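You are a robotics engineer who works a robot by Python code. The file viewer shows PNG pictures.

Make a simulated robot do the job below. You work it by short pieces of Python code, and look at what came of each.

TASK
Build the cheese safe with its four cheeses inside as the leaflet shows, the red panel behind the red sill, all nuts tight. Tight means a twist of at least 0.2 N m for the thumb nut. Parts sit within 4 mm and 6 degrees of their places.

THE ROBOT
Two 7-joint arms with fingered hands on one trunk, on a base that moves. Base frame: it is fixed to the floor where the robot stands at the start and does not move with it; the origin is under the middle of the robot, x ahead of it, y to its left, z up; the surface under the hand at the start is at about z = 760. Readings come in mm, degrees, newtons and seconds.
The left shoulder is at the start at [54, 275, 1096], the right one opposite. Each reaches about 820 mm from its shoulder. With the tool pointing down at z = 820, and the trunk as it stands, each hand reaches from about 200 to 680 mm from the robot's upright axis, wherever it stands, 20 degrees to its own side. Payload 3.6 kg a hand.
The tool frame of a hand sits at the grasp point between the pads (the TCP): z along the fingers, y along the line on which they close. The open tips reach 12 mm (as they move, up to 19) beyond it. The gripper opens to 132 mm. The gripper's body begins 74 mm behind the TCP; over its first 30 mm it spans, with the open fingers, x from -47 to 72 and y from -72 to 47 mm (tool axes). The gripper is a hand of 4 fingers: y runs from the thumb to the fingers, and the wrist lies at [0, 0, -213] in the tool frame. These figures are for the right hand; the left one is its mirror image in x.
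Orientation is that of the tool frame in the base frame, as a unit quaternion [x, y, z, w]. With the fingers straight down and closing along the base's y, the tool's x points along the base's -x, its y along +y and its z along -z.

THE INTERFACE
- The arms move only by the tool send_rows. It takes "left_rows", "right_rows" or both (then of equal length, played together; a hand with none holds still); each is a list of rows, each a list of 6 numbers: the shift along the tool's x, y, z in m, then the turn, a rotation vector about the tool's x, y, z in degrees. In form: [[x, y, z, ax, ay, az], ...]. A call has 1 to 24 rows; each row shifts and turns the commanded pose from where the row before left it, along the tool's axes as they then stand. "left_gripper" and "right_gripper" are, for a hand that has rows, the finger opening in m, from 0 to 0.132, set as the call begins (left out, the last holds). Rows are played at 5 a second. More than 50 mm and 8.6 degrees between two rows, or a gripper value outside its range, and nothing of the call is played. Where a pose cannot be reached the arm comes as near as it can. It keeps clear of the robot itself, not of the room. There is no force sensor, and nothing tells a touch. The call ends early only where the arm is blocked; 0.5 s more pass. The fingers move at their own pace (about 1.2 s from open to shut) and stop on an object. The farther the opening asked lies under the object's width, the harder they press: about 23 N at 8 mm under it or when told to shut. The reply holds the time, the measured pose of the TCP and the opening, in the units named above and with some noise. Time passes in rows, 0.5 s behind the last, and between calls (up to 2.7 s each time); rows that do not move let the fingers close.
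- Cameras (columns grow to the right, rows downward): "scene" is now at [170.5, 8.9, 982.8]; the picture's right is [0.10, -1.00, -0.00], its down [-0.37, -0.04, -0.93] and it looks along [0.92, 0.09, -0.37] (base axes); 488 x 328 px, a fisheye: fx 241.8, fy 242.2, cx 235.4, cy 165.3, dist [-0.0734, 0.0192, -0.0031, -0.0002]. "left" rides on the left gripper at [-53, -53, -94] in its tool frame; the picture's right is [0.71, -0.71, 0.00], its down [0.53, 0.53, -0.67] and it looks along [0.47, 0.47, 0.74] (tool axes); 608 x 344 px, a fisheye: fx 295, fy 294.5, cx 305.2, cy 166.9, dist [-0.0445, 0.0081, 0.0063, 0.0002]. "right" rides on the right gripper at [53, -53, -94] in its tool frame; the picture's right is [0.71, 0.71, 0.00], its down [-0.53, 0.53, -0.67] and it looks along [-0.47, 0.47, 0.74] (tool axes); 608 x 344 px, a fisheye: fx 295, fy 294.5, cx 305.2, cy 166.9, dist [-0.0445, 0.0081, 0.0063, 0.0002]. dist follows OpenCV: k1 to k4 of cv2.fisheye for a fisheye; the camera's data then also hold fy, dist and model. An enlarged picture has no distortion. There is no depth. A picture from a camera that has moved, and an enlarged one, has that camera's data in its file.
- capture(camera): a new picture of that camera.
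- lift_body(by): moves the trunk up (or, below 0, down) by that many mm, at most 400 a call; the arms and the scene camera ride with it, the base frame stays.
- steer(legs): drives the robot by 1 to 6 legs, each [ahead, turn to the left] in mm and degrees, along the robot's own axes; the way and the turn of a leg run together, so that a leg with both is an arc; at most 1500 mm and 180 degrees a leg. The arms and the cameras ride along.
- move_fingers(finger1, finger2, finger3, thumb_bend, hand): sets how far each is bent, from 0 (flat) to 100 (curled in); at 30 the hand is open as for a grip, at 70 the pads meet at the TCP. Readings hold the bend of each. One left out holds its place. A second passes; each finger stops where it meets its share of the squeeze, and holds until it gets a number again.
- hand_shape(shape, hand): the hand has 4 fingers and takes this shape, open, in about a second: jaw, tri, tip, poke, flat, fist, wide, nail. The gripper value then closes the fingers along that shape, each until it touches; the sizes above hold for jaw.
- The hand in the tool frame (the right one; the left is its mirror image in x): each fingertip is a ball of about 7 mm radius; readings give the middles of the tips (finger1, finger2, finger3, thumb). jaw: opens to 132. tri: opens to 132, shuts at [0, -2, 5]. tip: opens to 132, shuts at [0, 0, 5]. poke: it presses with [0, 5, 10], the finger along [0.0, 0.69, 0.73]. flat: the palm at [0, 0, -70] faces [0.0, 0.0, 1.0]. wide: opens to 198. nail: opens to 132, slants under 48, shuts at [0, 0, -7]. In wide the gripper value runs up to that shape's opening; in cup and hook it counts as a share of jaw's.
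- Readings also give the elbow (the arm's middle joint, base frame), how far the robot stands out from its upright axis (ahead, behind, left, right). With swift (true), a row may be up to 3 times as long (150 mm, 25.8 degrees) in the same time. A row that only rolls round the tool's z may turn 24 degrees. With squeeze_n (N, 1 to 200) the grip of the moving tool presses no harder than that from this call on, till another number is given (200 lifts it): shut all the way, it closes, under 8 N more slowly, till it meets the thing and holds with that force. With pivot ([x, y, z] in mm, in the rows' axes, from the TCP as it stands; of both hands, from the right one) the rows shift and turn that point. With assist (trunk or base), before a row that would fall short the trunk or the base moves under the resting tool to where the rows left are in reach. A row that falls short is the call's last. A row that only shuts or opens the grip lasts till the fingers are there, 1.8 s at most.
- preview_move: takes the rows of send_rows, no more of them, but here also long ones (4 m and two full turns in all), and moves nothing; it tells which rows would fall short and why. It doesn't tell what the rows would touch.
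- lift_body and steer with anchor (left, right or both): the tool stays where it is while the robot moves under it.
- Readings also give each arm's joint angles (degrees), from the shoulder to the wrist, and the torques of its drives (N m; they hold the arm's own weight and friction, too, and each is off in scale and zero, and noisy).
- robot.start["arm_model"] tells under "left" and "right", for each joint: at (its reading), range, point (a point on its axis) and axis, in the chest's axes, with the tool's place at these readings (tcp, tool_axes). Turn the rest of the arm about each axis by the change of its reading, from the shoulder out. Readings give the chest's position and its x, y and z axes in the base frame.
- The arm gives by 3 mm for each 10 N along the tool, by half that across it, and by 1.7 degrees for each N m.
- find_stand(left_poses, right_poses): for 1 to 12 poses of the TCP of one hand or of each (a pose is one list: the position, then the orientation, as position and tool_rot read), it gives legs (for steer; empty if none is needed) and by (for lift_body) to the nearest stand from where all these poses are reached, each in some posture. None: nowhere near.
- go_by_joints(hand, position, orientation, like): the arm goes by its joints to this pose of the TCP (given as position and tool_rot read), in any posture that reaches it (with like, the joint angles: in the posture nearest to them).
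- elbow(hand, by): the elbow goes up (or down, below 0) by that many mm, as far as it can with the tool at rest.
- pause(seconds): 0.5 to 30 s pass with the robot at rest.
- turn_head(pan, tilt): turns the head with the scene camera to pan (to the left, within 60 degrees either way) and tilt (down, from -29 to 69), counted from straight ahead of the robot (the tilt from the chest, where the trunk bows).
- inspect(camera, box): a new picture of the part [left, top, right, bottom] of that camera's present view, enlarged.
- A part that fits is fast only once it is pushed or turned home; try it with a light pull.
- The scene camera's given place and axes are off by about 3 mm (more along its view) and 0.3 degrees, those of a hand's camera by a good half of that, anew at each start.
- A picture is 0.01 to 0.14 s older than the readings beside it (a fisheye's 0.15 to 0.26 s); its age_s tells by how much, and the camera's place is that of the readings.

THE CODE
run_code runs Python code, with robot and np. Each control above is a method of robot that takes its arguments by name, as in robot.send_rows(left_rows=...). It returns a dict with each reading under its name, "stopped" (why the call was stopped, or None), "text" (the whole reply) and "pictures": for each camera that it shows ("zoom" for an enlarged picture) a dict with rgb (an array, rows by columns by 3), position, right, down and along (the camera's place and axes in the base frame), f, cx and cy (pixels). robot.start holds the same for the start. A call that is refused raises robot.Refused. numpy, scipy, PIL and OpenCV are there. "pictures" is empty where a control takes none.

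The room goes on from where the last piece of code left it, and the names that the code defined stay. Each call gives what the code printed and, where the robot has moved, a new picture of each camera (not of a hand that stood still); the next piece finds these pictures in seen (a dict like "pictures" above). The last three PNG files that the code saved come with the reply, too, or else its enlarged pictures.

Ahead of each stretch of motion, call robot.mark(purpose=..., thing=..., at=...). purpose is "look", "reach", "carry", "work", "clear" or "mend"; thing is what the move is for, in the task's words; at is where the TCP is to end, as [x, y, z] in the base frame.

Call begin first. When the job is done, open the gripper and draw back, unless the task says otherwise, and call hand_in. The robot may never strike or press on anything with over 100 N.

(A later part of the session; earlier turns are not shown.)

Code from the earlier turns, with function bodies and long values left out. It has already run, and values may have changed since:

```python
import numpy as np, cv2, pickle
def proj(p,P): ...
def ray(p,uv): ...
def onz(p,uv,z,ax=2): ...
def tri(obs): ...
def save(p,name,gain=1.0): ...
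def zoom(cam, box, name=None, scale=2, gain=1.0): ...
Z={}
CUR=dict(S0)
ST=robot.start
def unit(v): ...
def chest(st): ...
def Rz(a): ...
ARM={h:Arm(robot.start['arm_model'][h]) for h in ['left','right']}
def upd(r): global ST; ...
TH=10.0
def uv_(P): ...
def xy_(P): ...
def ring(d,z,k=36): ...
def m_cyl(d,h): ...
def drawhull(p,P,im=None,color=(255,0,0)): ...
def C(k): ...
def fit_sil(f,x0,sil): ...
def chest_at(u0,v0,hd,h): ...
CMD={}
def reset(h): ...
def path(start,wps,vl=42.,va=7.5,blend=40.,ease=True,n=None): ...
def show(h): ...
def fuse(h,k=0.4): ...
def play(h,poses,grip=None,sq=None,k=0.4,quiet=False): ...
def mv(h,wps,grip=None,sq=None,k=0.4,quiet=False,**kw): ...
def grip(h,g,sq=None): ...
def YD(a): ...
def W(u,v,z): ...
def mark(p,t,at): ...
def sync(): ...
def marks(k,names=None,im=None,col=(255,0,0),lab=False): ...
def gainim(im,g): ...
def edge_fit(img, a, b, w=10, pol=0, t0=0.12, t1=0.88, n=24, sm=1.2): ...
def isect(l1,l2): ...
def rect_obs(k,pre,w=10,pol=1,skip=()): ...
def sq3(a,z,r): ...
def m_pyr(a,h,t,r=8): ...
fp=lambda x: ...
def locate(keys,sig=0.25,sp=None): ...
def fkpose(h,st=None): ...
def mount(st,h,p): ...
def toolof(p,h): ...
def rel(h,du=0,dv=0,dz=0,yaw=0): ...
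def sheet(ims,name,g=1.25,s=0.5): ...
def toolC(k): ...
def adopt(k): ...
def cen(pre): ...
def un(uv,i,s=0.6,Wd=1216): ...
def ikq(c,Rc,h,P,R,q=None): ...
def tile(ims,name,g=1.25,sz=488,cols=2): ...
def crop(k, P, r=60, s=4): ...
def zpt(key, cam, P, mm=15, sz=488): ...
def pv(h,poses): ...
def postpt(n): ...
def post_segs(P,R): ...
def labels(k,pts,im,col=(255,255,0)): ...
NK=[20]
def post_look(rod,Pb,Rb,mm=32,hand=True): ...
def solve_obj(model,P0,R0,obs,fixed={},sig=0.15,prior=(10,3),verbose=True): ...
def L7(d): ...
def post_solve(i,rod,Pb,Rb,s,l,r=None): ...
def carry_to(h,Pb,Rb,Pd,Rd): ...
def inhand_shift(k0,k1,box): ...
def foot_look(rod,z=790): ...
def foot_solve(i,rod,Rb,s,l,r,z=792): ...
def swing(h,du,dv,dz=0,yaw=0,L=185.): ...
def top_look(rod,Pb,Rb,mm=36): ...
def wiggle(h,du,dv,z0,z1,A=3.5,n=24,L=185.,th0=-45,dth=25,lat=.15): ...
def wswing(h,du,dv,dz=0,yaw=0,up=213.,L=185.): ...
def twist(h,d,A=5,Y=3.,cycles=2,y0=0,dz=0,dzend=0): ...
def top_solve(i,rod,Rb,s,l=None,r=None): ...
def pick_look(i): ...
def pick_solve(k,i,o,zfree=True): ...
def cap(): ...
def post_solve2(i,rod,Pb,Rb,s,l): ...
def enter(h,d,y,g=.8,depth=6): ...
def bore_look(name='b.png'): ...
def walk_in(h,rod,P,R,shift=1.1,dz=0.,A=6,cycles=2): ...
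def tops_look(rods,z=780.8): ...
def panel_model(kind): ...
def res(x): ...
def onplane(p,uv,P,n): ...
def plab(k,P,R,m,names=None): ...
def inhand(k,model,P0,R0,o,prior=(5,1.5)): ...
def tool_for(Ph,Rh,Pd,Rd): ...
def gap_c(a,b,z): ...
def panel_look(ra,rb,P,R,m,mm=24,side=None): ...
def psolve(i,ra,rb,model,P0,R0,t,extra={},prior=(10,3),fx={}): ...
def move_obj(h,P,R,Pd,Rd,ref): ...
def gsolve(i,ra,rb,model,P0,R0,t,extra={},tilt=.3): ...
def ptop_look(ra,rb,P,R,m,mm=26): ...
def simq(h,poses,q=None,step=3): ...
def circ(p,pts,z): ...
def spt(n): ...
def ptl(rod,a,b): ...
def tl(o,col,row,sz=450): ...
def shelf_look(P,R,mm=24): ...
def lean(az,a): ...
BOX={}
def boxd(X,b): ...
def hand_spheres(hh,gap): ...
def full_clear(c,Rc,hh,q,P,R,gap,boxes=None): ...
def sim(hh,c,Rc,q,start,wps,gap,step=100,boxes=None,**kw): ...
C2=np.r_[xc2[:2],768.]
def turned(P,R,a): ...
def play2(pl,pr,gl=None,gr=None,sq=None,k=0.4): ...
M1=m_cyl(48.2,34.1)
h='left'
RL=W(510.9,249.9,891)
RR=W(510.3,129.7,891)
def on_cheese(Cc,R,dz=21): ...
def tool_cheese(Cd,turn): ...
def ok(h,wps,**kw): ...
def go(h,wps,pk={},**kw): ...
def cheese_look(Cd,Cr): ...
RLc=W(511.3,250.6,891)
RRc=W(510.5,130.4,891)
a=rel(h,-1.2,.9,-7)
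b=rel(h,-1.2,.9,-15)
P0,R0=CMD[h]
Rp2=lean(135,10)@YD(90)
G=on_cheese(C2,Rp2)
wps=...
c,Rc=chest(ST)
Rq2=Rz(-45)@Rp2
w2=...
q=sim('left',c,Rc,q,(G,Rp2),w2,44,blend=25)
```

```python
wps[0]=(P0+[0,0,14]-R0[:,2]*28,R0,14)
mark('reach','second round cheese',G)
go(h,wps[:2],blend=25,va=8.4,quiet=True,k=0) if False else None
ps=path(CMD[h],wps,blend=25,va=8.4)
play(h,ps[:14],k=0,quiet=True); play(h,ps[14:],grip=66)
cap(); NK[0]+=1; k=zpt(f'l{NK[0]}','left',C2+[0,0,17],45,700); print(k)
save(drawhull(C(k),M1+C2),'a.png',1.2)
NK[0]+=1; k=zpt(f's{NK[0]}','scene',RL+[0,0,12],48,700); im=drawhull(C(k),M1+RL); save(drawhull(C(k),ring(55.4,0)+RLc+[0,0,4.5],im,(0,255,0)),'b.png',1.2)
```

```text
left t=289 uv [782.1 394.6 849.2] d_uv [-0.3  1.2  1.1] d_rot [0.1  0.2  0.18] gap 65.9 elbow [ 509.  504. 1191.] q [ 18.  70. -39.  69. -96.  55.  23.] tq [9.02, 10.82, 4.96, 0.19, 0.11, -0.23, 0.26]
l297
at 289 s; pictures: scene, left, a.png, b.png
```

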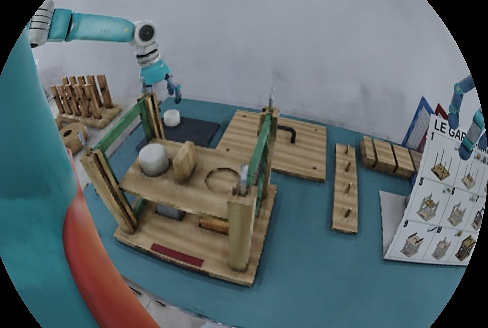

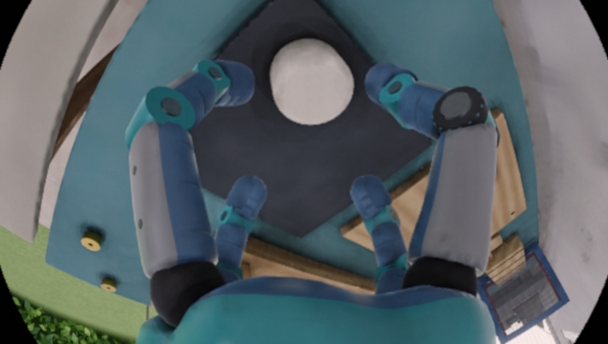

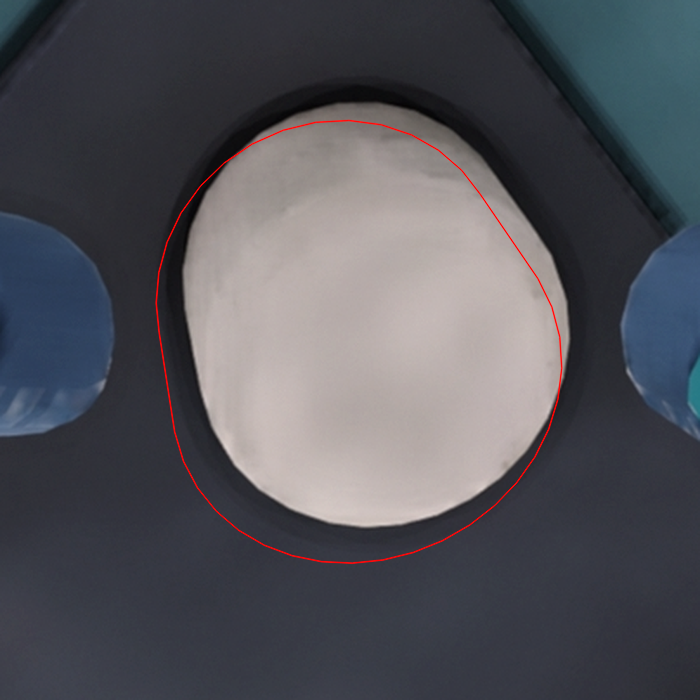

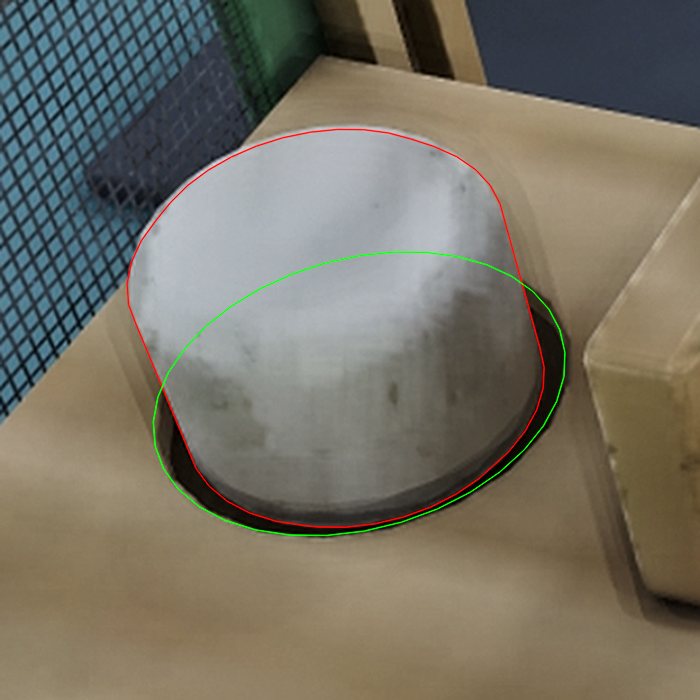

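```python
NK[0]+=1; k=zpt(f's{NK[0]}','scene',C2+[0,0,17],45,700); print(k); save(drawhull(C(k),M1+C2),'a.png',1.2)
sil=np.array([(360,101),(370,527),(183,275),(570,335),(235,152),(470,148),(235,465),(505,475),(195,360),(530,230)])
x,e=fit_sil(lambda x:m_cyl(x[2],34.1)+C2+[x[0],x[1],0],np.array([0,0,48.]),{'l297':sil}); print(uv_(np.r_[x[:2],0]),x[2],e)
x,e=fit_sil(lambda x:M1+C2+x,np.zeros(3),{'l297':sil}); print(uv_(x),e)
```

```text
s299
[4.26 1.04 0.  ] 45.02481883211998 0.11318573408217959
[ 2.36 -3.52 -9.22] 0.2164066894960228
at 289 s; pictures: a.png
```

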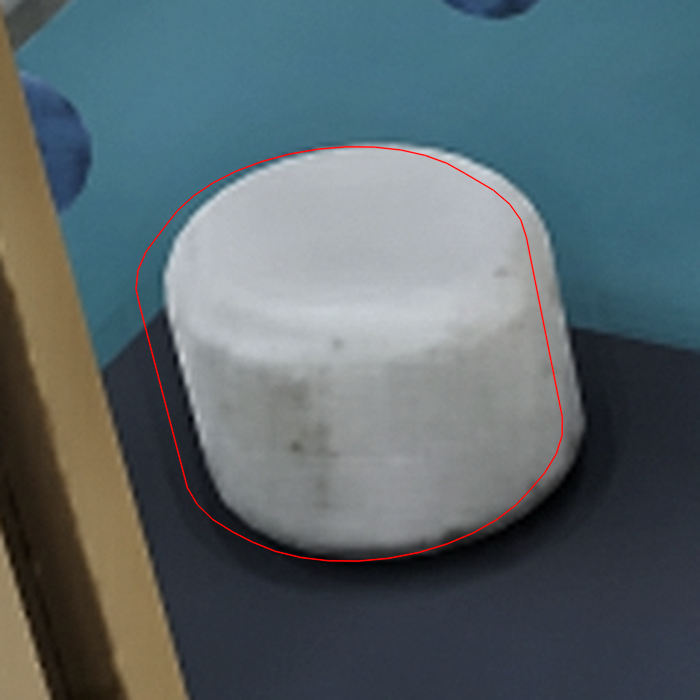

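```python
sil2=np.array([(390,142),(165,285),(585,415),(340,556),(215,490),(545,235),(225,192),(500,175),(520,510),(185,385)])
x,e=fit_sil(lambda x:m_cyl(x[2],x[3])+C2+[x[0],x[1],x[4]],np.array([0,0,48.,34,0]),{'l297':sil,'s299':sil2}); print(uv_(np.r_[x[:2],0]),x[2:],e)
x2=x
x,e=fit_sil(lambda x:m_cyl(46.6,33.5)+C2+[x[0],x[1],x[2]],np.zeros(3),{'l297':sil}); print(uv_(x),e)
```

```text
[ 3.92 -0.53  0.  ] [46.54 34.9  -2.61] 0.5905008461814255
[ 3.4  -1.02 -3.74] 0.19091688869611453
at 289 s; pictures: none, as the robot has not moved
```

```python
M1=m_cyl(46.6,34.)
C2m=C2+xy_([3.7,-.3,-1.5])
adopt('l297'); G=on_cheese(C2m,Rp2)
go(h,[(G-Rp2[:,2]*18,Rp2,18),(G,Rp2,10)],k=0)
grip(h,0,8)
cap(); NK[0]+=1; k=zpt(f'l{NK[0]}','left',C2m+[0,0,17],45,700); print(k)
save(drawhull(C(k),M1+C2m),'a.png',1.2)
```

```text
adopt [ 1.1  -0.21 -1.5 ] [-0.19 -0.03  0.19]
left t=290 uv [790.4 386.3 794.7] d_uv [-2.4 -0.   2.3] d_rot [0.1  0.2  0.18] gap 65.9 elbow [ 520.  466. 1152.] q [ 21.  61. -41.  55. -97.  52.  16.] tq [9.88, 10.49, 4.26, 0.29, 0.18, -0.19, 0.22]
left t=292 uv [791.3 388.3 795. ] d_uv [-1.5  1.9  2.6] d_rot [0.09 0.03 0.19] gap 42.4 elbow [ 519.  467. 1153.] q [ 21.  61. -41.  55. -97.  52.  16.] tq [9.81, 10.0, 4.27, -0.17, 0.18, -0.12, 0.23]
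  tips [[-27.6, -0.3, 5.2], [-0.1, 29.3, 4.0], [28.7, 0.2, 4.6], [-0.4, -26.1, 4.8]] bend [58.0, 56.0, 57.0, 58.0]
l300
at 292 s; pictures: scene, left, a.png
```

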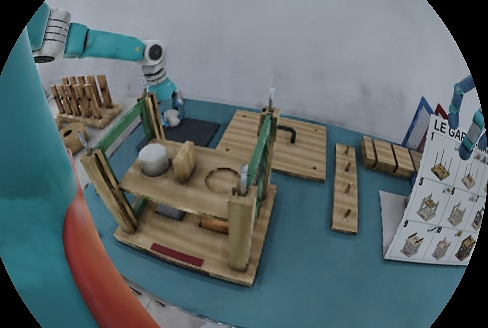

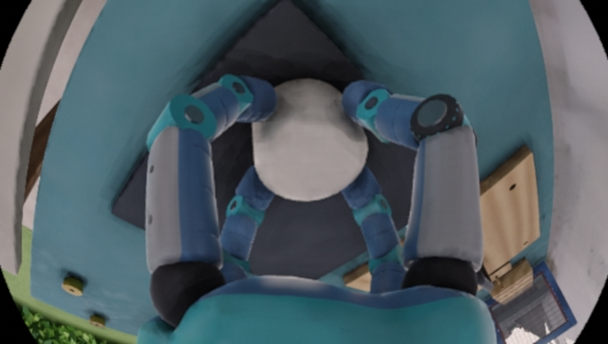

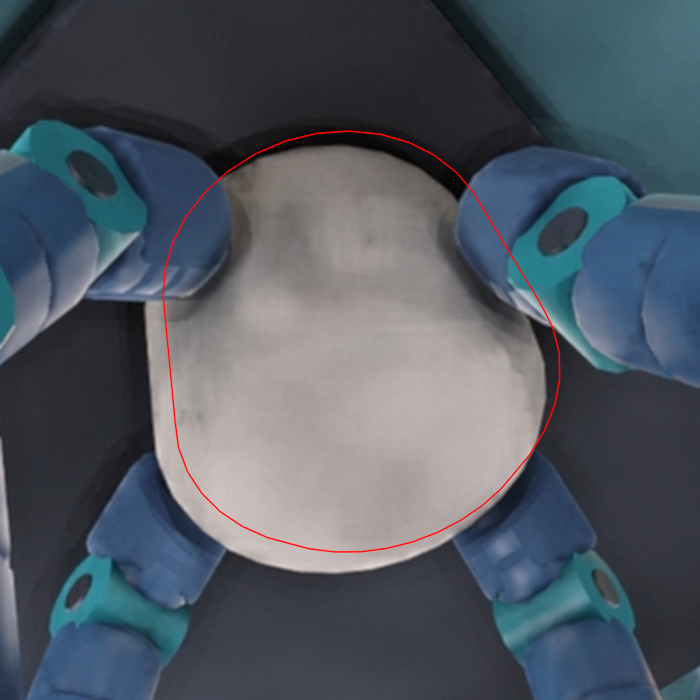

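```python
M1=m_cyl(47.3,34.)
x,e=fit_sil(lambda x:M1+C2m+[x[0],x[1],0],np.zeros(2),{'l300':np.array([(335,144),(335,573),(145,315),(547,385),(157,465),(505,500),(245,162),(440,178),(240,557)])}); print(uv_(np.r_[x,0]),e)
Cb=C2m+[x[0],x[1],0]; Pt_,Rt_=toolC('l300'); Ch=Rt_.T@(Cb-Pt_); print(Ch)
Pe,Re=tool_cheese(RR+[0,0,14],-45)
fuse(h,.6); P0,R0=CMD[h]
wps=[(P0+[0,0,12],R0,8),(P0+xy_([-30,-15,285]),Rz(-10)@R0),(Pe+xy_([12,18,160]),Re),(Pe+xy_([0,4,45]),Re,26),(Pe,Re,14)]
c,Rc=chest(ST); sim('left',c,Rc,np.array(ST['left_joint angles']),CMD[h],wps,44,blend=25)
mark('carry','second round cheese into the right recess of the shelf',Pe-[0,0,14])
go(h,wps,k=0,blend=25,vl=40)
cap(); i=cheese_look(RR+[0,0,14],RRc)
```

```text
[-2.97 -0.35  0.  ] 0.8156793987210136
[-1.32  4.03 27.88]
  n 25 err 0.0 end q [  26.   62.  -53.  134. -126.   80.   55.] elbow [ 534.  456. 1161.] j7 17.0 59.0 j6 89.0 {'hand': (14, 'railR', 23), 'body': (42, 'railR', 24)}
left t=298 uv [509.3 132.6 932.6] d_uv [-2.9  1.8 -0.5] d_rot [ 0.1  -0.15 -0.23] gap 40.9 elbow [ 498.  459. 1119.] q [  17.   55.  -42.  134. -129.   89.   48.] tq [7.88, 5.08, 4.5, 2.85, 0.21, -0.13, 0.2]
pictures 301
at 298 s; pictures: scene, left, a.png
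```

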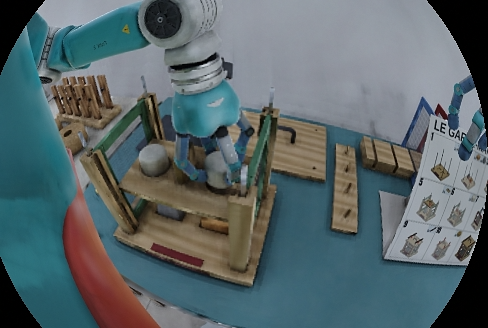

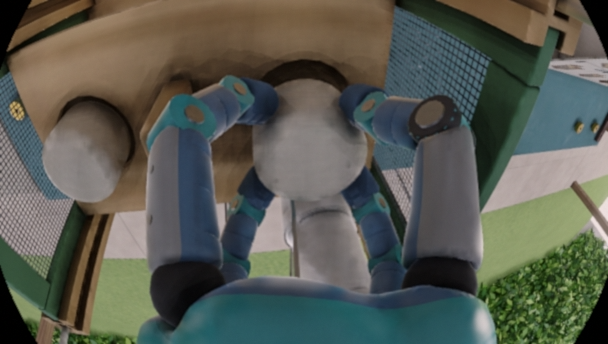

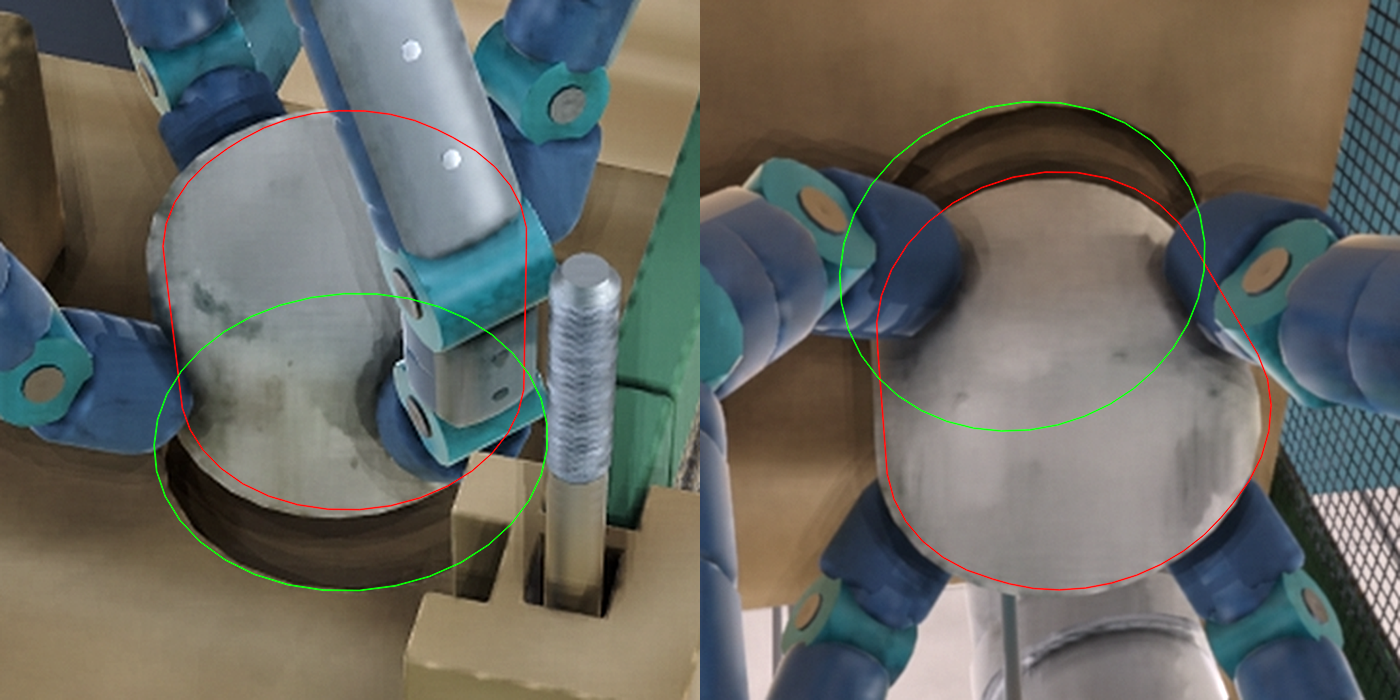

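```python
a=rel(h,.9,-1.8,-6); b=rel(h,.9,-1.8,-14.7)
mv(h,[(*a,4),(*b,3)],k=0)
cap(); i=cheese_look(RR,RRc)
```

```text
left t=300 uv [511.7 130.  919.7] d_uv [-1.4  1.   1.3] d_rot [ 0.2  -0.11 -0.08] gap 41.3 elbow [ 498.  453. 1115.] q [  17.   54.  -43.  132. -131.   87.   47.] tq [7.71, 4.57, 3.48, 2.07, 0.21, -0.08, 0.2]
pictures 302
at 299 s; pictures: scene, left, a.png
```

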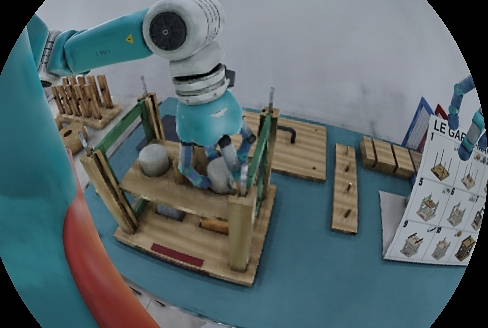

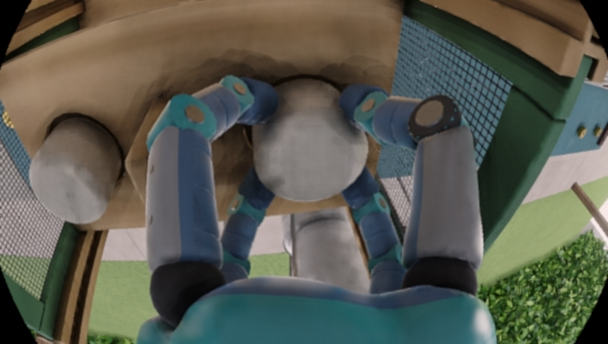

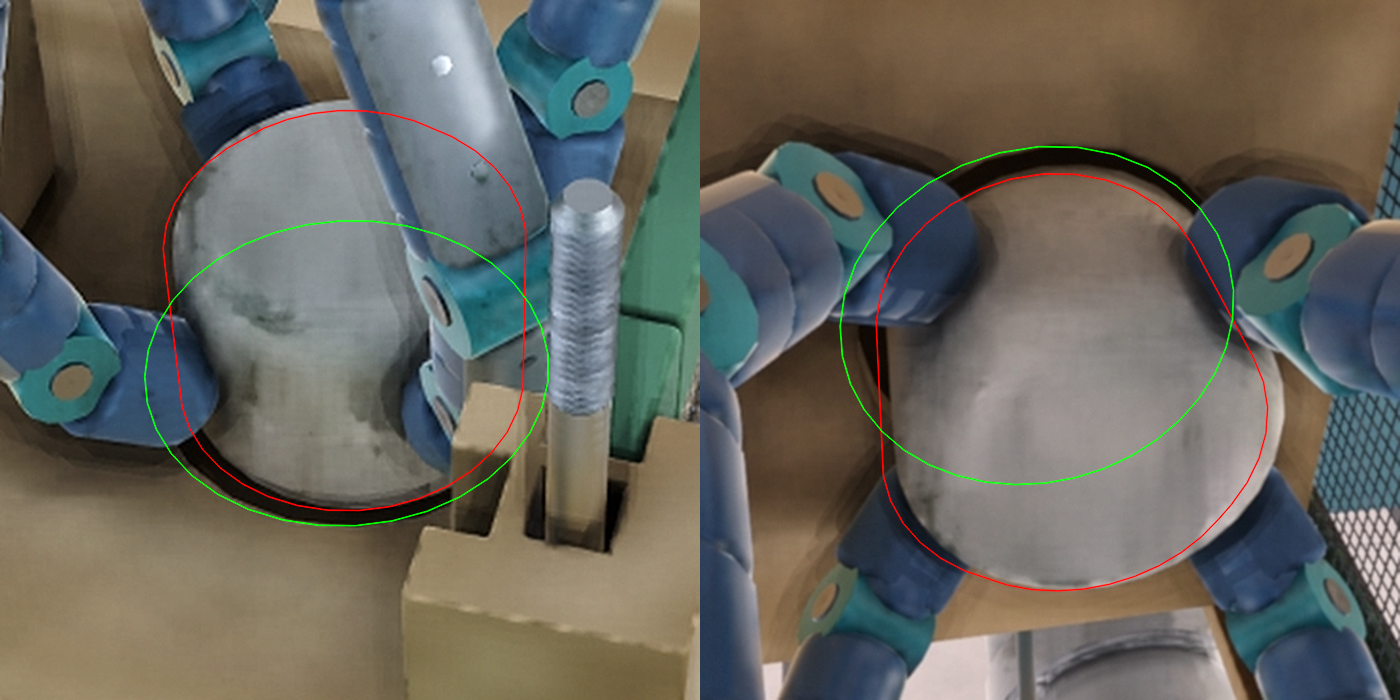

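```python
P0,R0=CMD[h]
mark('clear','second round cheese',P0+[0,0,165])
mv(h,[(P0+[0,0,1],R0)],grip=57,k=0,n=3)
fuse(h,.6); P0,R0=CMD[h]
cap()
NK[0]+=1; ka=f's{NK[0]}'; Z[ka]=zoom('scene',[60,150,400,328],None,2)
NK[0]+=1; kb=f'l{NK[0]}'; Z[kb]=zoom('left',[230,170,400,300],None,1)
save(Z[ka],'a.png',1.3); save(Z[kb],'b.png',1.3); print(ka,kb,uv_(Z[ka]['position']),ST['stands out'])
```

```text
left t=301 uv [510.5 129.8 919. ] d_uv [-2.6  0.8 -0.4] d_rot [ 0.09 -0.14 -0.08] gap 56.9 elbow [ 496.  456. 1115.] q [  16.   54.  -43.  132. -131.   87.   47.] tq [7.39, 4.68, 3.66, 2.82, 0.09, -0.02, 0.22]
s303 l304 [ 284.11   47.79 1175.6 ] [484.0, 250.0, 591.0, 391.0]
at 301 s; pictures: scene, left, a.png, b.png
```

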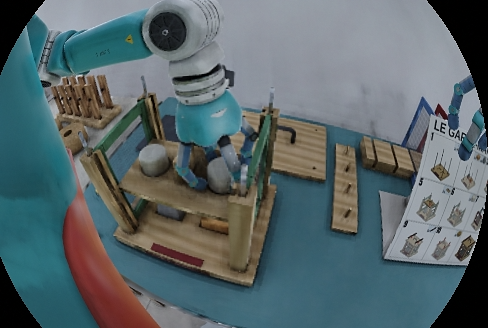

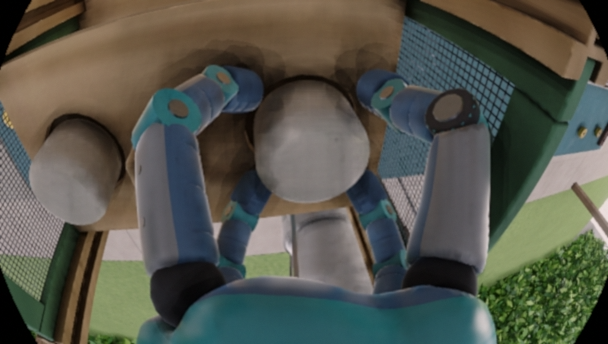

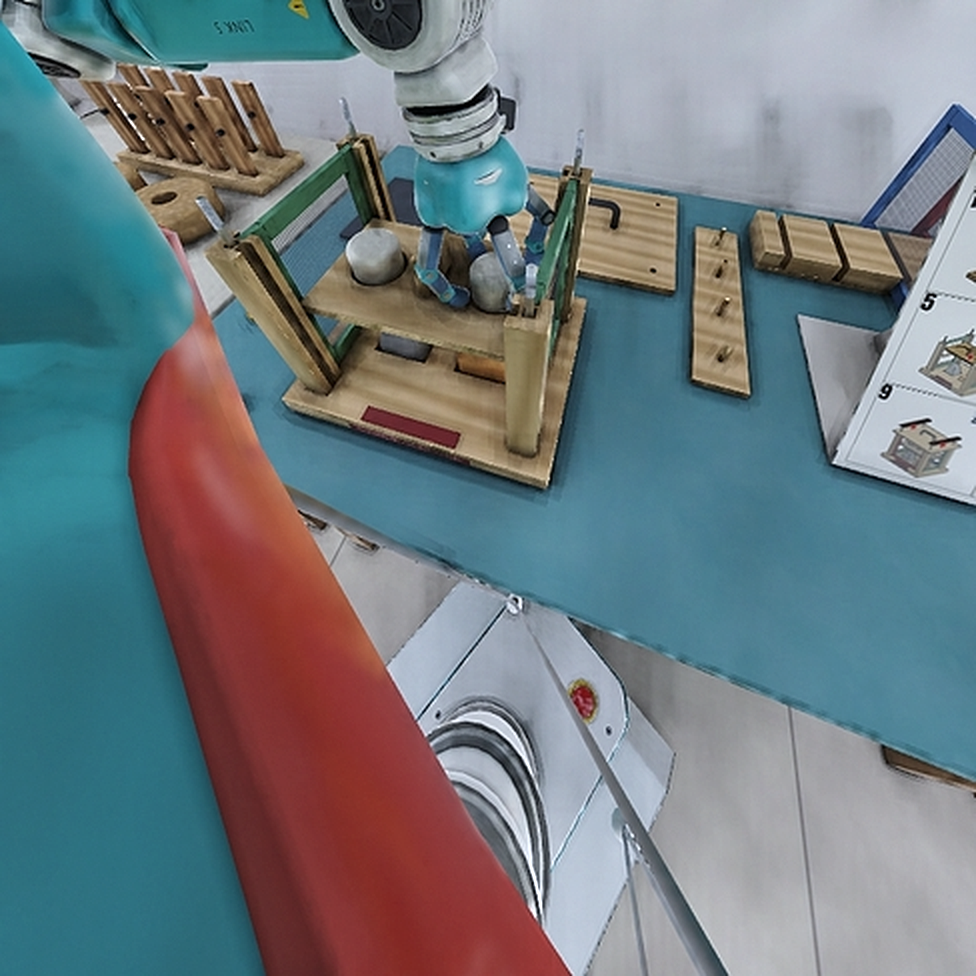

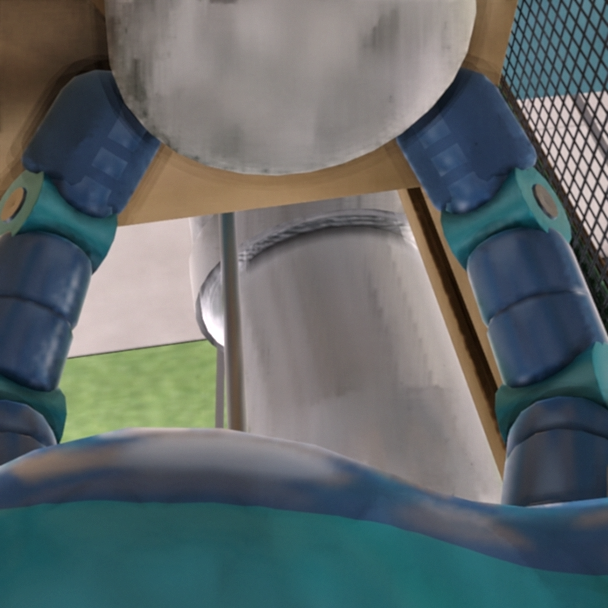

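```python
def inrobot(p,x,y,hd):
    q=dict(p); R=Rz(-hd); q['position']=R@(np.array(p['position'])-[x,y,0])
    for n in ('right','down','along'): q[n]=R@np.array(p[n])
    return q
print(ST['robot x, y, heading'])
pa=inrobot(C('s278'),111.2,45.2,40.3); pb=inrobot(C('s303'),*ST['robot x, y, heading'])
print(pa['position'],pb['position'])
A,r=tri([(pa,(322,553)),(pb,(515,603))]); print('front anchor',A,r)
B,r=tri([(pa,(392,516)),(pb,(620,823))]); print('right anchor',B,r)
def plane(p,a,b): n=unit(np.cross(ray(p,a),ray(p,b))); return n,n@p['position']
def line_at(pl1,pl2,z): return np.linalg.solve(np.array([pl1[0],pl2[0],[0,0,1]]),[pl1[1],pl2[1],z])
w1=(plane(pa,(322,553),(545,563)),plane(pb,(515,603),(712,976)))
print([line_at(*w1,z).round() for z in (400,720,760,1000)])
for uv in ((458,583),(570,620),(674,755),(672,790)): print(onz(pb,uv,A[2]-30).round())
print(uv_(onz(C('s303'),(885,745),0)),uv_(onz(C('s303'),(885,765),0)))
```

```text
[126.4, 85.2, -19.3]
[ 139.69  -50.5  1177.91] [ 132.45   57.14 1173.21]
front anchor [190.43 111.95 210.85] [4.36 4.36]
right anchor [ 120.11 -195.7    72.57] [1.04 1.04]
[array([168.,  58., 400.]), array([142.,  -6., 720.]), array([138., -14., 760.]), array([ 119.,  -62., 1000.])]
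[130. 214. 181.]
[243.  24. 181.]
[ 236. -194.  181.]
[ 203. -210.  181.]
[ 363.75 -656.45    0.  ] [ 336.69 -648.      0.  ]
at 301 s; pictures: none, as the robot has not moved
```

```python
ims=[]
for k in ('r252','r254','r257'):
    p=C(k); s=2.0; us=np.arange(640,940,1/s); vs=np.arange(-800,-450,1/s)
    U,V=np.meshgrid(us[::-1],vs[::-1],indexing='ij'); P=np.stack([U.ravel(),V.ravel(),np.full(U.size,772.)],1)@Rz(TH).T
    uv=proj(p,P).astype(np.float32); im=cv2.remap(cv2.GaussianBlur(p['rgb'],(0,0),2.5),uv[:,0].reshape(U.shape),uv[:,1].reshape(U.shape),cv2.INTER_LINEAR)
    for u in range(650,940,50): cv2.putText(im,str(u),(2,int((940-u)*s)),0,.45,(255,255,0),1)
    for v in range(-750,-450,50): cv2.putText(im,str(v),(int((-450-v)*s)-15,14),0,.45,(255,255,0),1)
    ims.append(im)
save(np.concatenate(ims,1),'a.png',1.6)
NK[0]+=1; k=zpt(f'r{NK[0]}','right',W(560,-600,770),200,900); save(Z[k],'b.png',1.4); print(k)
```

```text
r305
at 301 s; pictures: b.png
```

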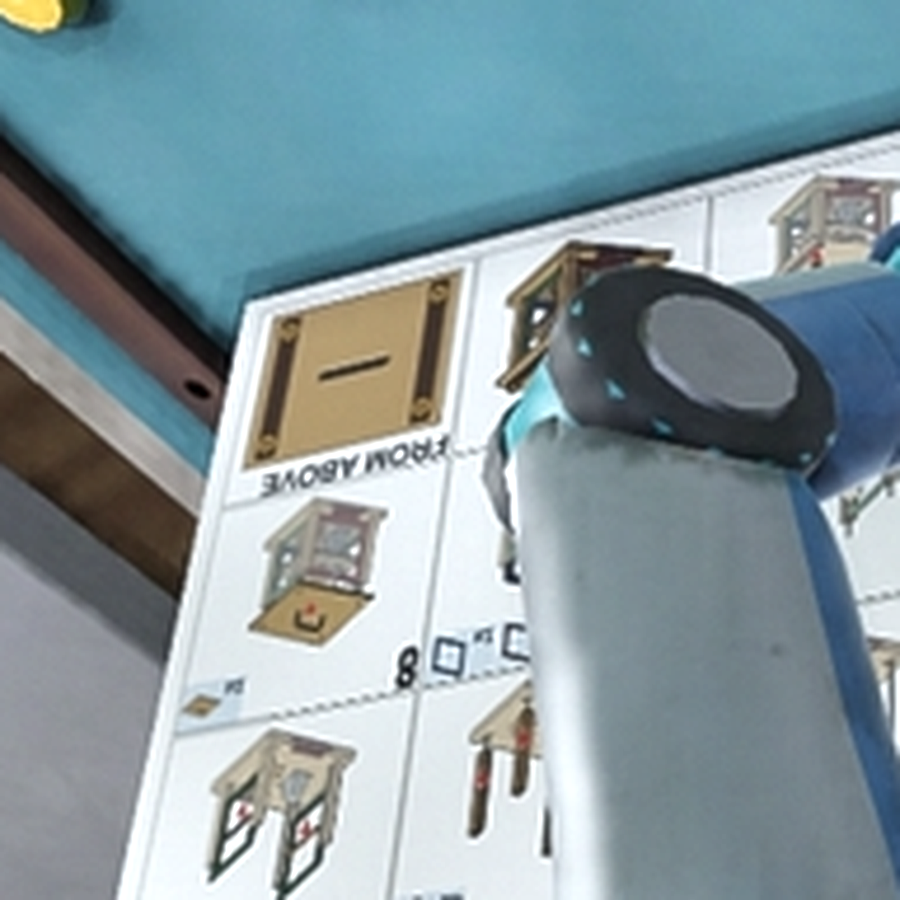

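```python
save(cv2.resize(np.concatenate(ims,1),None,fx=.75,fy=.75,interpolation=cv2.INTER_AREA),'a.png',1.6)
```

```text
at 301 s; pictures: a.png
```

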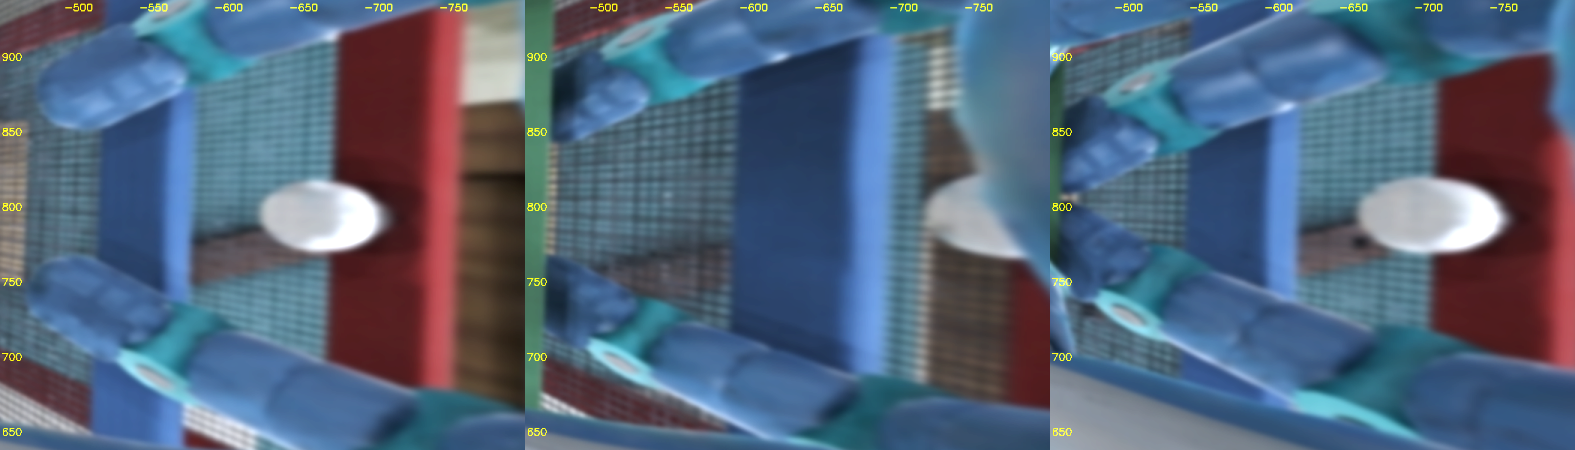

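```python
BOX2=dict(BOX)
for j in range(6): z0=760+44*j; BOX2[f'leaf{j}']=([560+85*j/6,-640,z0],[700-55*j/6,-216,z0+44])
BOXR={**BOX2,'blue':([706,-354,765],[911,-346,959]),'red':([704,-426,765],[909,-418,959])}
qR=np.array(ST['right_joint angles'])
def best_elbow(hh,c,Rc,P,R,q):
    # the highest elbow among postures reached from a few seeds
    out=[]
    for d in (-30,-15,0,15,30):
        q_,e=ARM[hh].ik(Rc.T@(P+[0,0,4]-c),Rc.T@R,q+np.array([d,0,-d*.8,0,d*.6,0,0]),150,0)
        if e<.5: out.append((ARM[hh].fk(q_,True)[2][3]@Rc[2]+c[2],q_))
    return out
T_=[('red',W(806,-422,952),45),('blue',W(809,-350,952),45),('front hi',W(430,189,1226),135),('front lo',W(430,189,978),135),('back hi',W(590,188,1226),135),('back lo',W(590,188,978),135),
    ('roof',W(790,75,800),45),('roof hi',W(510,189,1085),45),('bar2',W(760,-577,772),-32),('bar1',W(425,-672,772),45),('Lpair',W(510,299,1040),45),('Rpair',W(510,79,1040),45),('nut',W(377,-486,772),0)]
for (u0,v0,hd,hh_) in ((140,-170,60,210),(140,-130,50,200)):
    c,Rc=chest_at(u0,v0,hd,hh_); print('stand',u0,v0,hd,hh_,'shoulder',uv_(c+Rc@[38.7,-277,19]).round())
    for n,P,y in T_:
        q,e=ARM['right'].ik(Rc.T@(P+[0,0,4]-c),Rc.T@YD(y),np.array([85,50,-90,90,90,-75,0.]),300,0)
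        cl,el=full_clear(c,Rc,'right',q,P,YD(y),40,{k:v for k,v in BOX2.items() if k.startswith(('leaf','rod'))})
        print('  ',n,'err %.1f'%e,q.round(),uv_(el).round(),cl)
```

```text
stand 140 -170 60 210 shoulder [ 400. -273. 1302.]
   red err 0.0 [  62.  120. -125.   95.  123.  -35. -113.] [ 630. -467. 1394.] {}
   blue err 0.0 [  59.  116. -114.   99.  113.  -38.  -96.] [ 647. -448. 1388.] {}
   front hi err 0.0 [103.  38. -74.  85. 108. -95. -95.] [ 593.  -48. 1407.] {}
   front lo err 0.0 [ 84.  30. -90.  87.  89. -72. -92.] [ 597.  -30. 1285.] {}
   back hi err 0.0 [  99.   49.  -77.   73.  105.  -97. -119.] [ 639.  -94. 1398.] {}
   back lo err 0.0 [  80.   43.  -89.   76.   93.  -72. -117.] [ 647.  -82. 1283.] {}
   roof err 0.0 [ 57.  39. -87.  31. 102. -58. -75.] [ 643. -125. 1166.] {}
   roof hi err 0.0 [ 91.  43. -85.  87.  99. -81. -13.] [ 634.  -69. 1344.] {}
   bar2 err 0.0 [  20.   79. -142.   59.   63.   37.   50.] [ 677. -409. 1210.] {'hand': (16, 'leaf0'), 'body': (24, 'leaf1'), 'wrist': (37, 'leaf2'), 'cam': (-15, 'leaf2'), 'fore': (37, 'leaf5')}
   bar1 err 0.0 [ -14.   66. -133.   86.  -65.  -59.   85.] [ 592. -497. 1148.] {}
   Lpair err 0.0 [ 89.  16. -85.  39.  99. -82. -36.] [ 528.   12. 1293.] {}
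   Rpair err 0.0 [ 86.  57. -88. 115.  91. -74.  -1.] [ 682. -140. 1337.] {}
   nut err 0.0 [  11.   57. -143.  119.  -35.  -72.  107.] [ 628. -392. 1099.] {'fore': (20, 'leaf5'), 'upper': (16, 'leaf5')}
stand 140 -130 50 200 shoulder [ 379. -276. 1292.]
   red err 0.0 [  60.  113. -112.   90.  119.  -43. -112.] [ 605. -480. 1369.] {}
   blue err 0.0 [  60.  108. -104.   94.  110.  -47.  -97.] [ 623. -463. 1360.] {}
   front hi err 0.0 [106.  30. -72.  83. 108. -96. -99.] [ 577.  -57. 1402.] {}
   front lo err 0.0 [ 87.  23. -89.  86.  90. -73. -95.] [ 585.  -41. 1278.] {}
   back hi err 0.0 [ 102.   40.  -76.   68.  105.  -99. -124.] [ 616.  -96. 1392.] {}
   back lo err 0.0 [  83.   34.  -88.   72.   93.  -74. -121.] [ 628.  -88. 1273.] {}
   roof err 1.9 [ 62.  23. -87.  11. 103. -62. -88.] [ 592.  -96. 1146.] {}
   roof hi err 0.0 [ 94.  35. -83.  85.  99. -82. -17.] [ 617.  -78. 1336.] {}
   bar2 err 0.0 [ -5.  85. -72.  55. 156. -32. -81.] [ 602. -498. 1219.] {'hand': (16, 'leaf0'), 'body': (24, 'leaf1'), 'wrist': (37, 'leaf2'), 'cam': (-15, 'leaf2'), 'fore': (18, 'leaf5')}
   bar1 err 0.0 [  -5.   76. -133.   87.  -74.  -49.   84.] [ 573. -516. 1182.] {}
   Lpair err 0.0 [ 93.   6. -84.  34.  99. -83. -41.] [ 504.   11. 1286.] {}
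   Rpair err 0.0 [ 88.  50. -87. 113.  92. -75.  -5.] [ 665. -155. 1328.] {}
   nut err 0.0 [  14.   71. -138.  121.  -39.  -59.   92.] [ 611. -458. 1157.] {}
at 301 s; pictures: none, as the robot has not moved
```

```python
h='left'
wps=[(P0+[0,0,14]-R0[:,2]*28,R0,14),(P0-R0[:,2]*110+xy_([14,0,0]),R0,30),(W(535,150,1090),YD(45))]
c,Rc=chest(ST); sim('left',c,Rc,np.array(ST['left_joint angles']),CMD[h],wps,57,blend=25)
go(h,wps,blend=25)
cap()
NK[0]+=1; k=zpt(f's{NK[0]}','scene',RR+[0,0,12],48,700); im=drawhull(C(k),M1+RR); save(drawhull(C(k),ring(55.4,0)+RRc+[0,0,4.5],im,(0,255,0)),'b.png',1.2)
```

```text
n 8 err 0.0 end q [ 40.  60. -30. 138. -96. 112.  60.] elbow [ 575.  417. 1204.] j7 48.0 60.0 j6 112.0 {'hand': (9, 'railR', 0), 'body': (37, 'railR', 0)}
left t=303 uv [ 534.2  151.2 1089.5] d_uv [-0.8  1.2 -0.5] d_rot [0.44 0.14 0.03] gap 56.9 elbow [ 580.  428. 1232.] q [ 44.  65. -36. 139. -94. 105.  60.] tq [11.11, 5.39, 5.13, 0.22, 0.32, -0.05, 0.24]
at 303 s; pictures: scene, left, b.png
```

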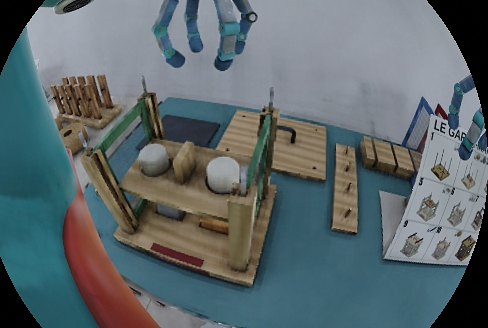

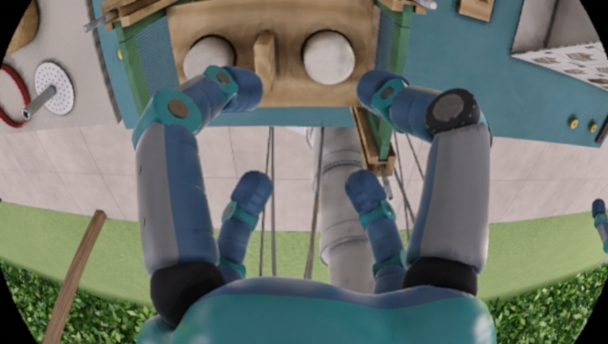

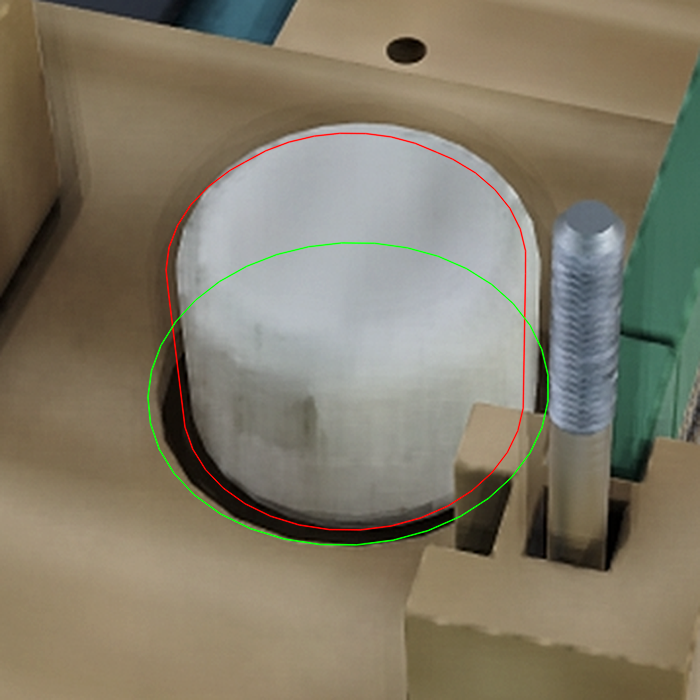

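```python
p=CUR['left']; print(uv_(onz(p,(100,212),0)).round(),uv_(onz(p,(300,232),0)).round(),uv_(onz(p,(300,262),0)).round(), ST['stands out'])
print(uv_(onz(C('r242'),(1135,958),0)).round())
```

```text
[-952. 1842.    0.] [-1058.   197.     0.] [-1486.   205.     0.] [485.0, 250.0, 604.0, 391.0]
[-939. 1791.    0.]
at 303 s; pictures: none, as the robot has not moved
```

```python
mark('reach','red panel',W(806,-422,952))
def where():
    x,y,hd=ST['robot x, y, heading']; a=uv_([x,y,0]); print('axis',a[:2].round(1),'heading',round(hd-TH,1),'chest z',ST['chest position'][2]); return a[:2],hd-TH
where()
r=upd(robot.steer(legs=[[-70,124]])); print(r.get('stopped')); ax,hd=where()
```

```text
axis [139.3  62. ] heading -29.3 chest z 1296.6
None
axis [177.2  36.3] heading 92.8 chest z 1297.6
at 310 s; pictures: scene, right, left
```

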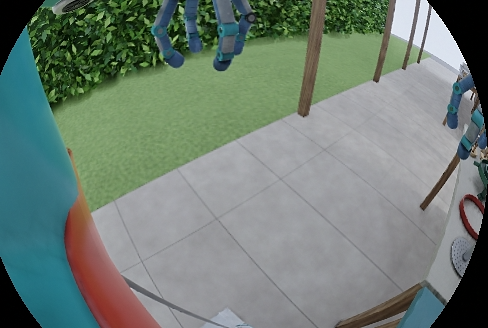

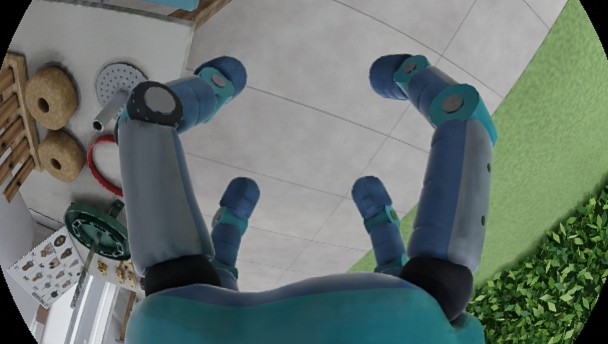

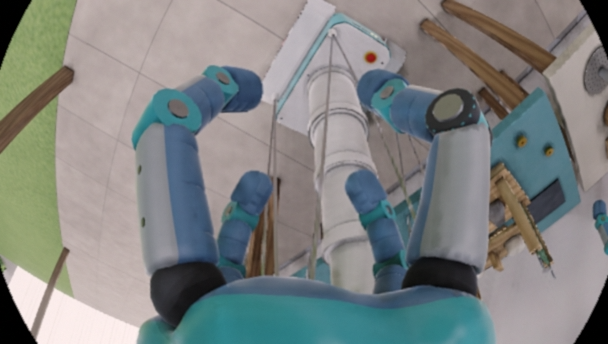

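```python
r=upd(robot.turn_head(pan=-58,tilt=45)); reset('left'); reset('right'); cap()
NK[0]+=1; ka=f's{NK[0]}'; Z[ka]=zoom('scene',[140,150,480,328],None,2)
NK[0]+=1; kb=f'l{NK[0]}'; Z[kb]=zoom('left',[300,40,520,290],None,2)
save(Z[ka],'a.png',1.3); save(Z[kb],'b.png',1.3); print(ka,kb,uv_(Z[ka]['position']),ST['stands out'])
```

```text
s307 l308 [ 241.16  156.6  1175.  ] [484.0, 257.0, 605.0, 388.0]
at 312 s; pictures: scene, a.png, b.png
```

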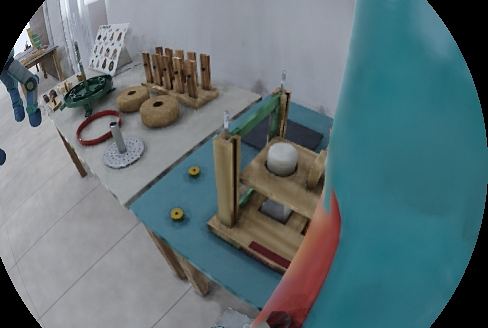

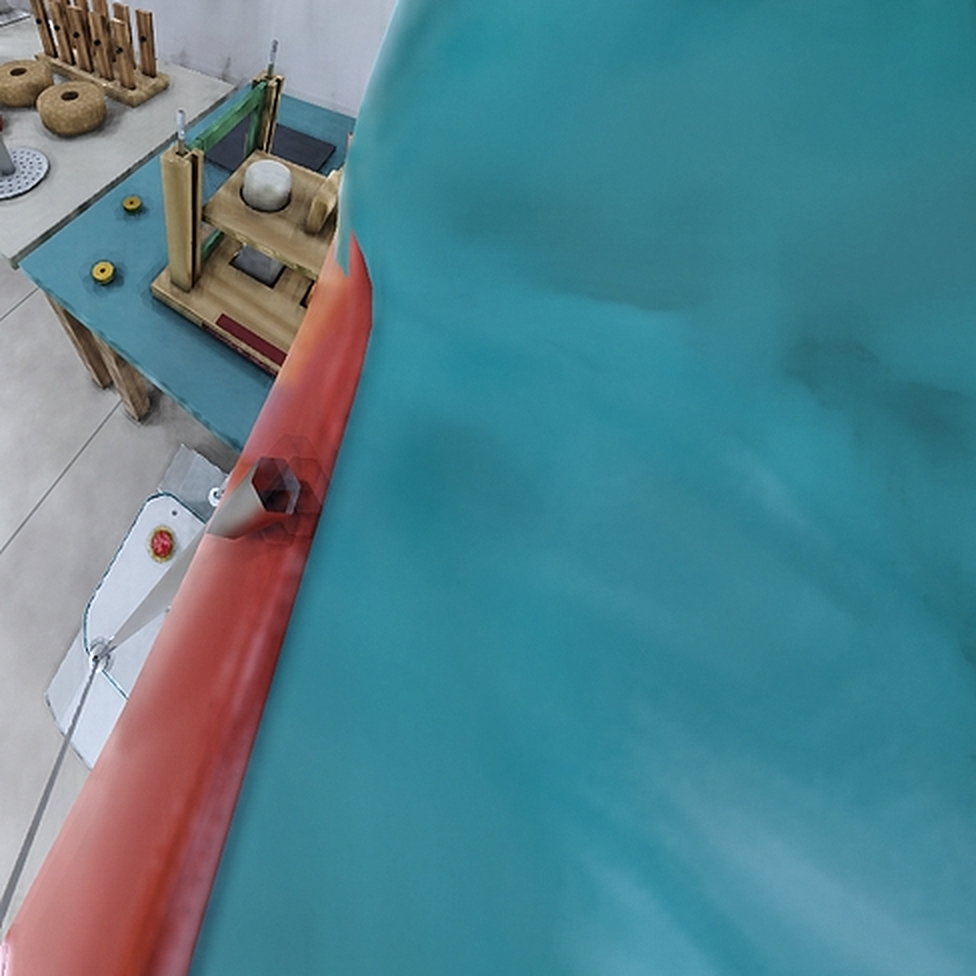

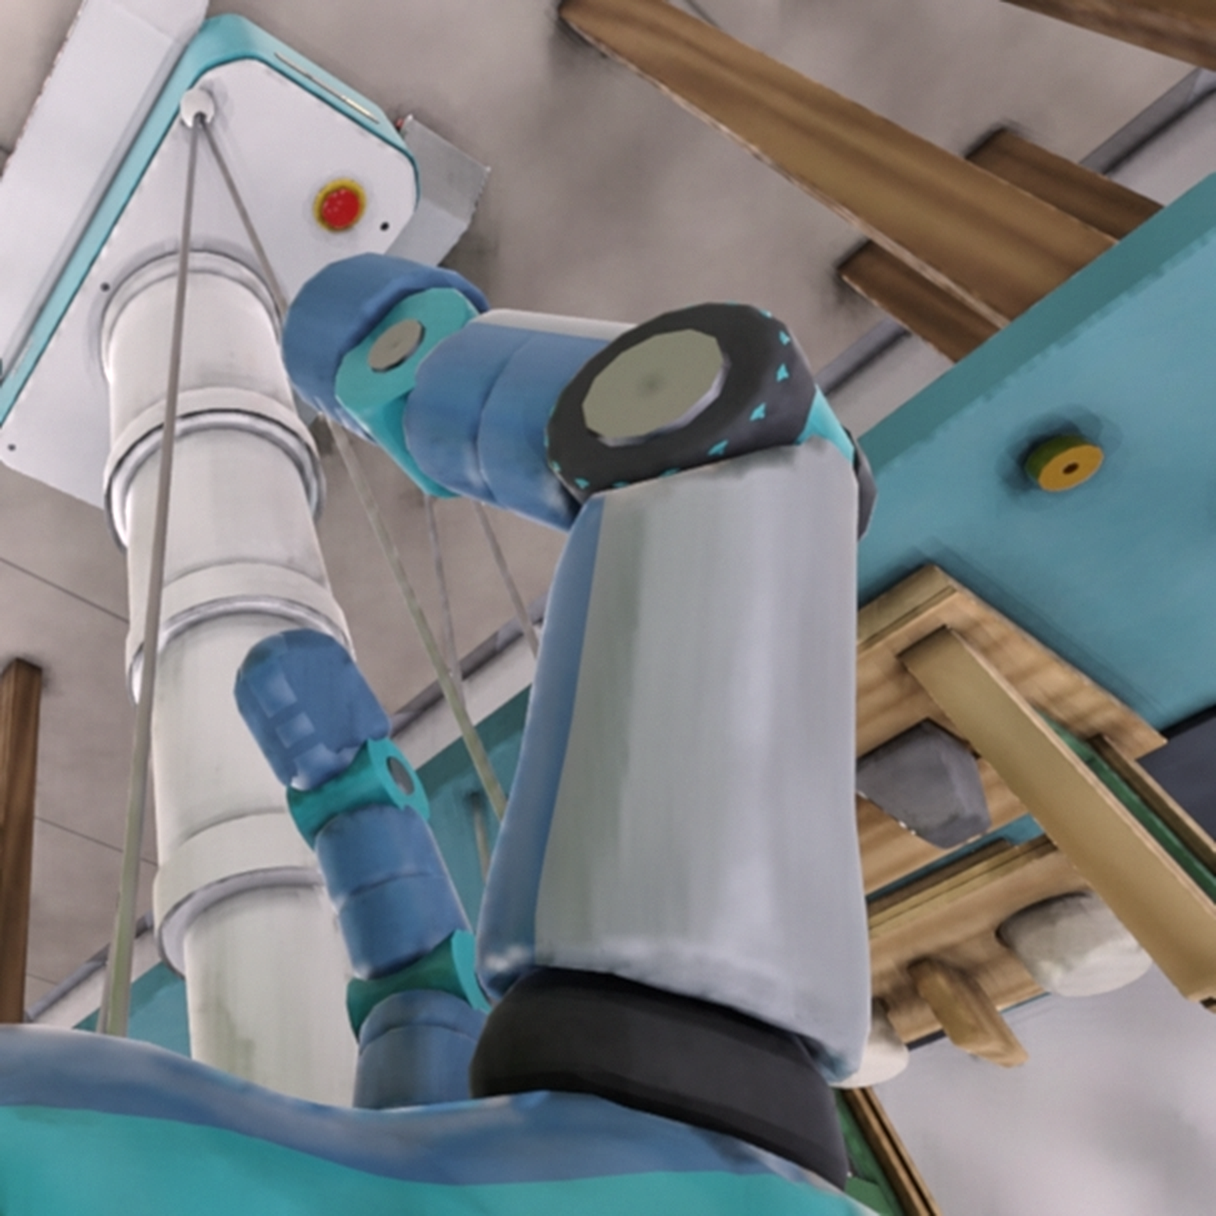

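```python
r=upd(robot.steer(legs=[[-50,-9],[-115,0],[-60,-24]])); print(r.get('stopped')); ax,hd=where()
r=upd(robot.turn_head(pan=-25,tilt=40)); reset('left'); reset('right'); show('left'); show('right'); cap()
tops_look(['FL','BL','BR','FR'])
```

```text
None
axis [ 129.4 -178.5] heading 59.7 chest z 1297.0
left t=317 uv [  47.1  217.5 1088.1] d_uv [0. 0. 0.] d_rot [0. 0. 0.] gap 56.9 elbow [-231.  268. 1230.] q [ 44.  66. -36. 139. -94. 105.  60.] tq [10.51, 5.25, 4.84, 0.08, 0.19, 0.0, 0.17]
right t=317 uv [ 386.9  157.6 1082.8] d_uv [0. 0. 0.] d_rot [0. 0. 0.] gap 71.5 elbow [ 586.  -48. 1367.] q [ 96.  34. -89.  98.  99. -74.  22.] tq [11.87, 2.47, 3.36, -0.3, -0.19, -0.07, -0.01]
pictures 313
at 317 s; pictures: scene, right, left, b.png
```

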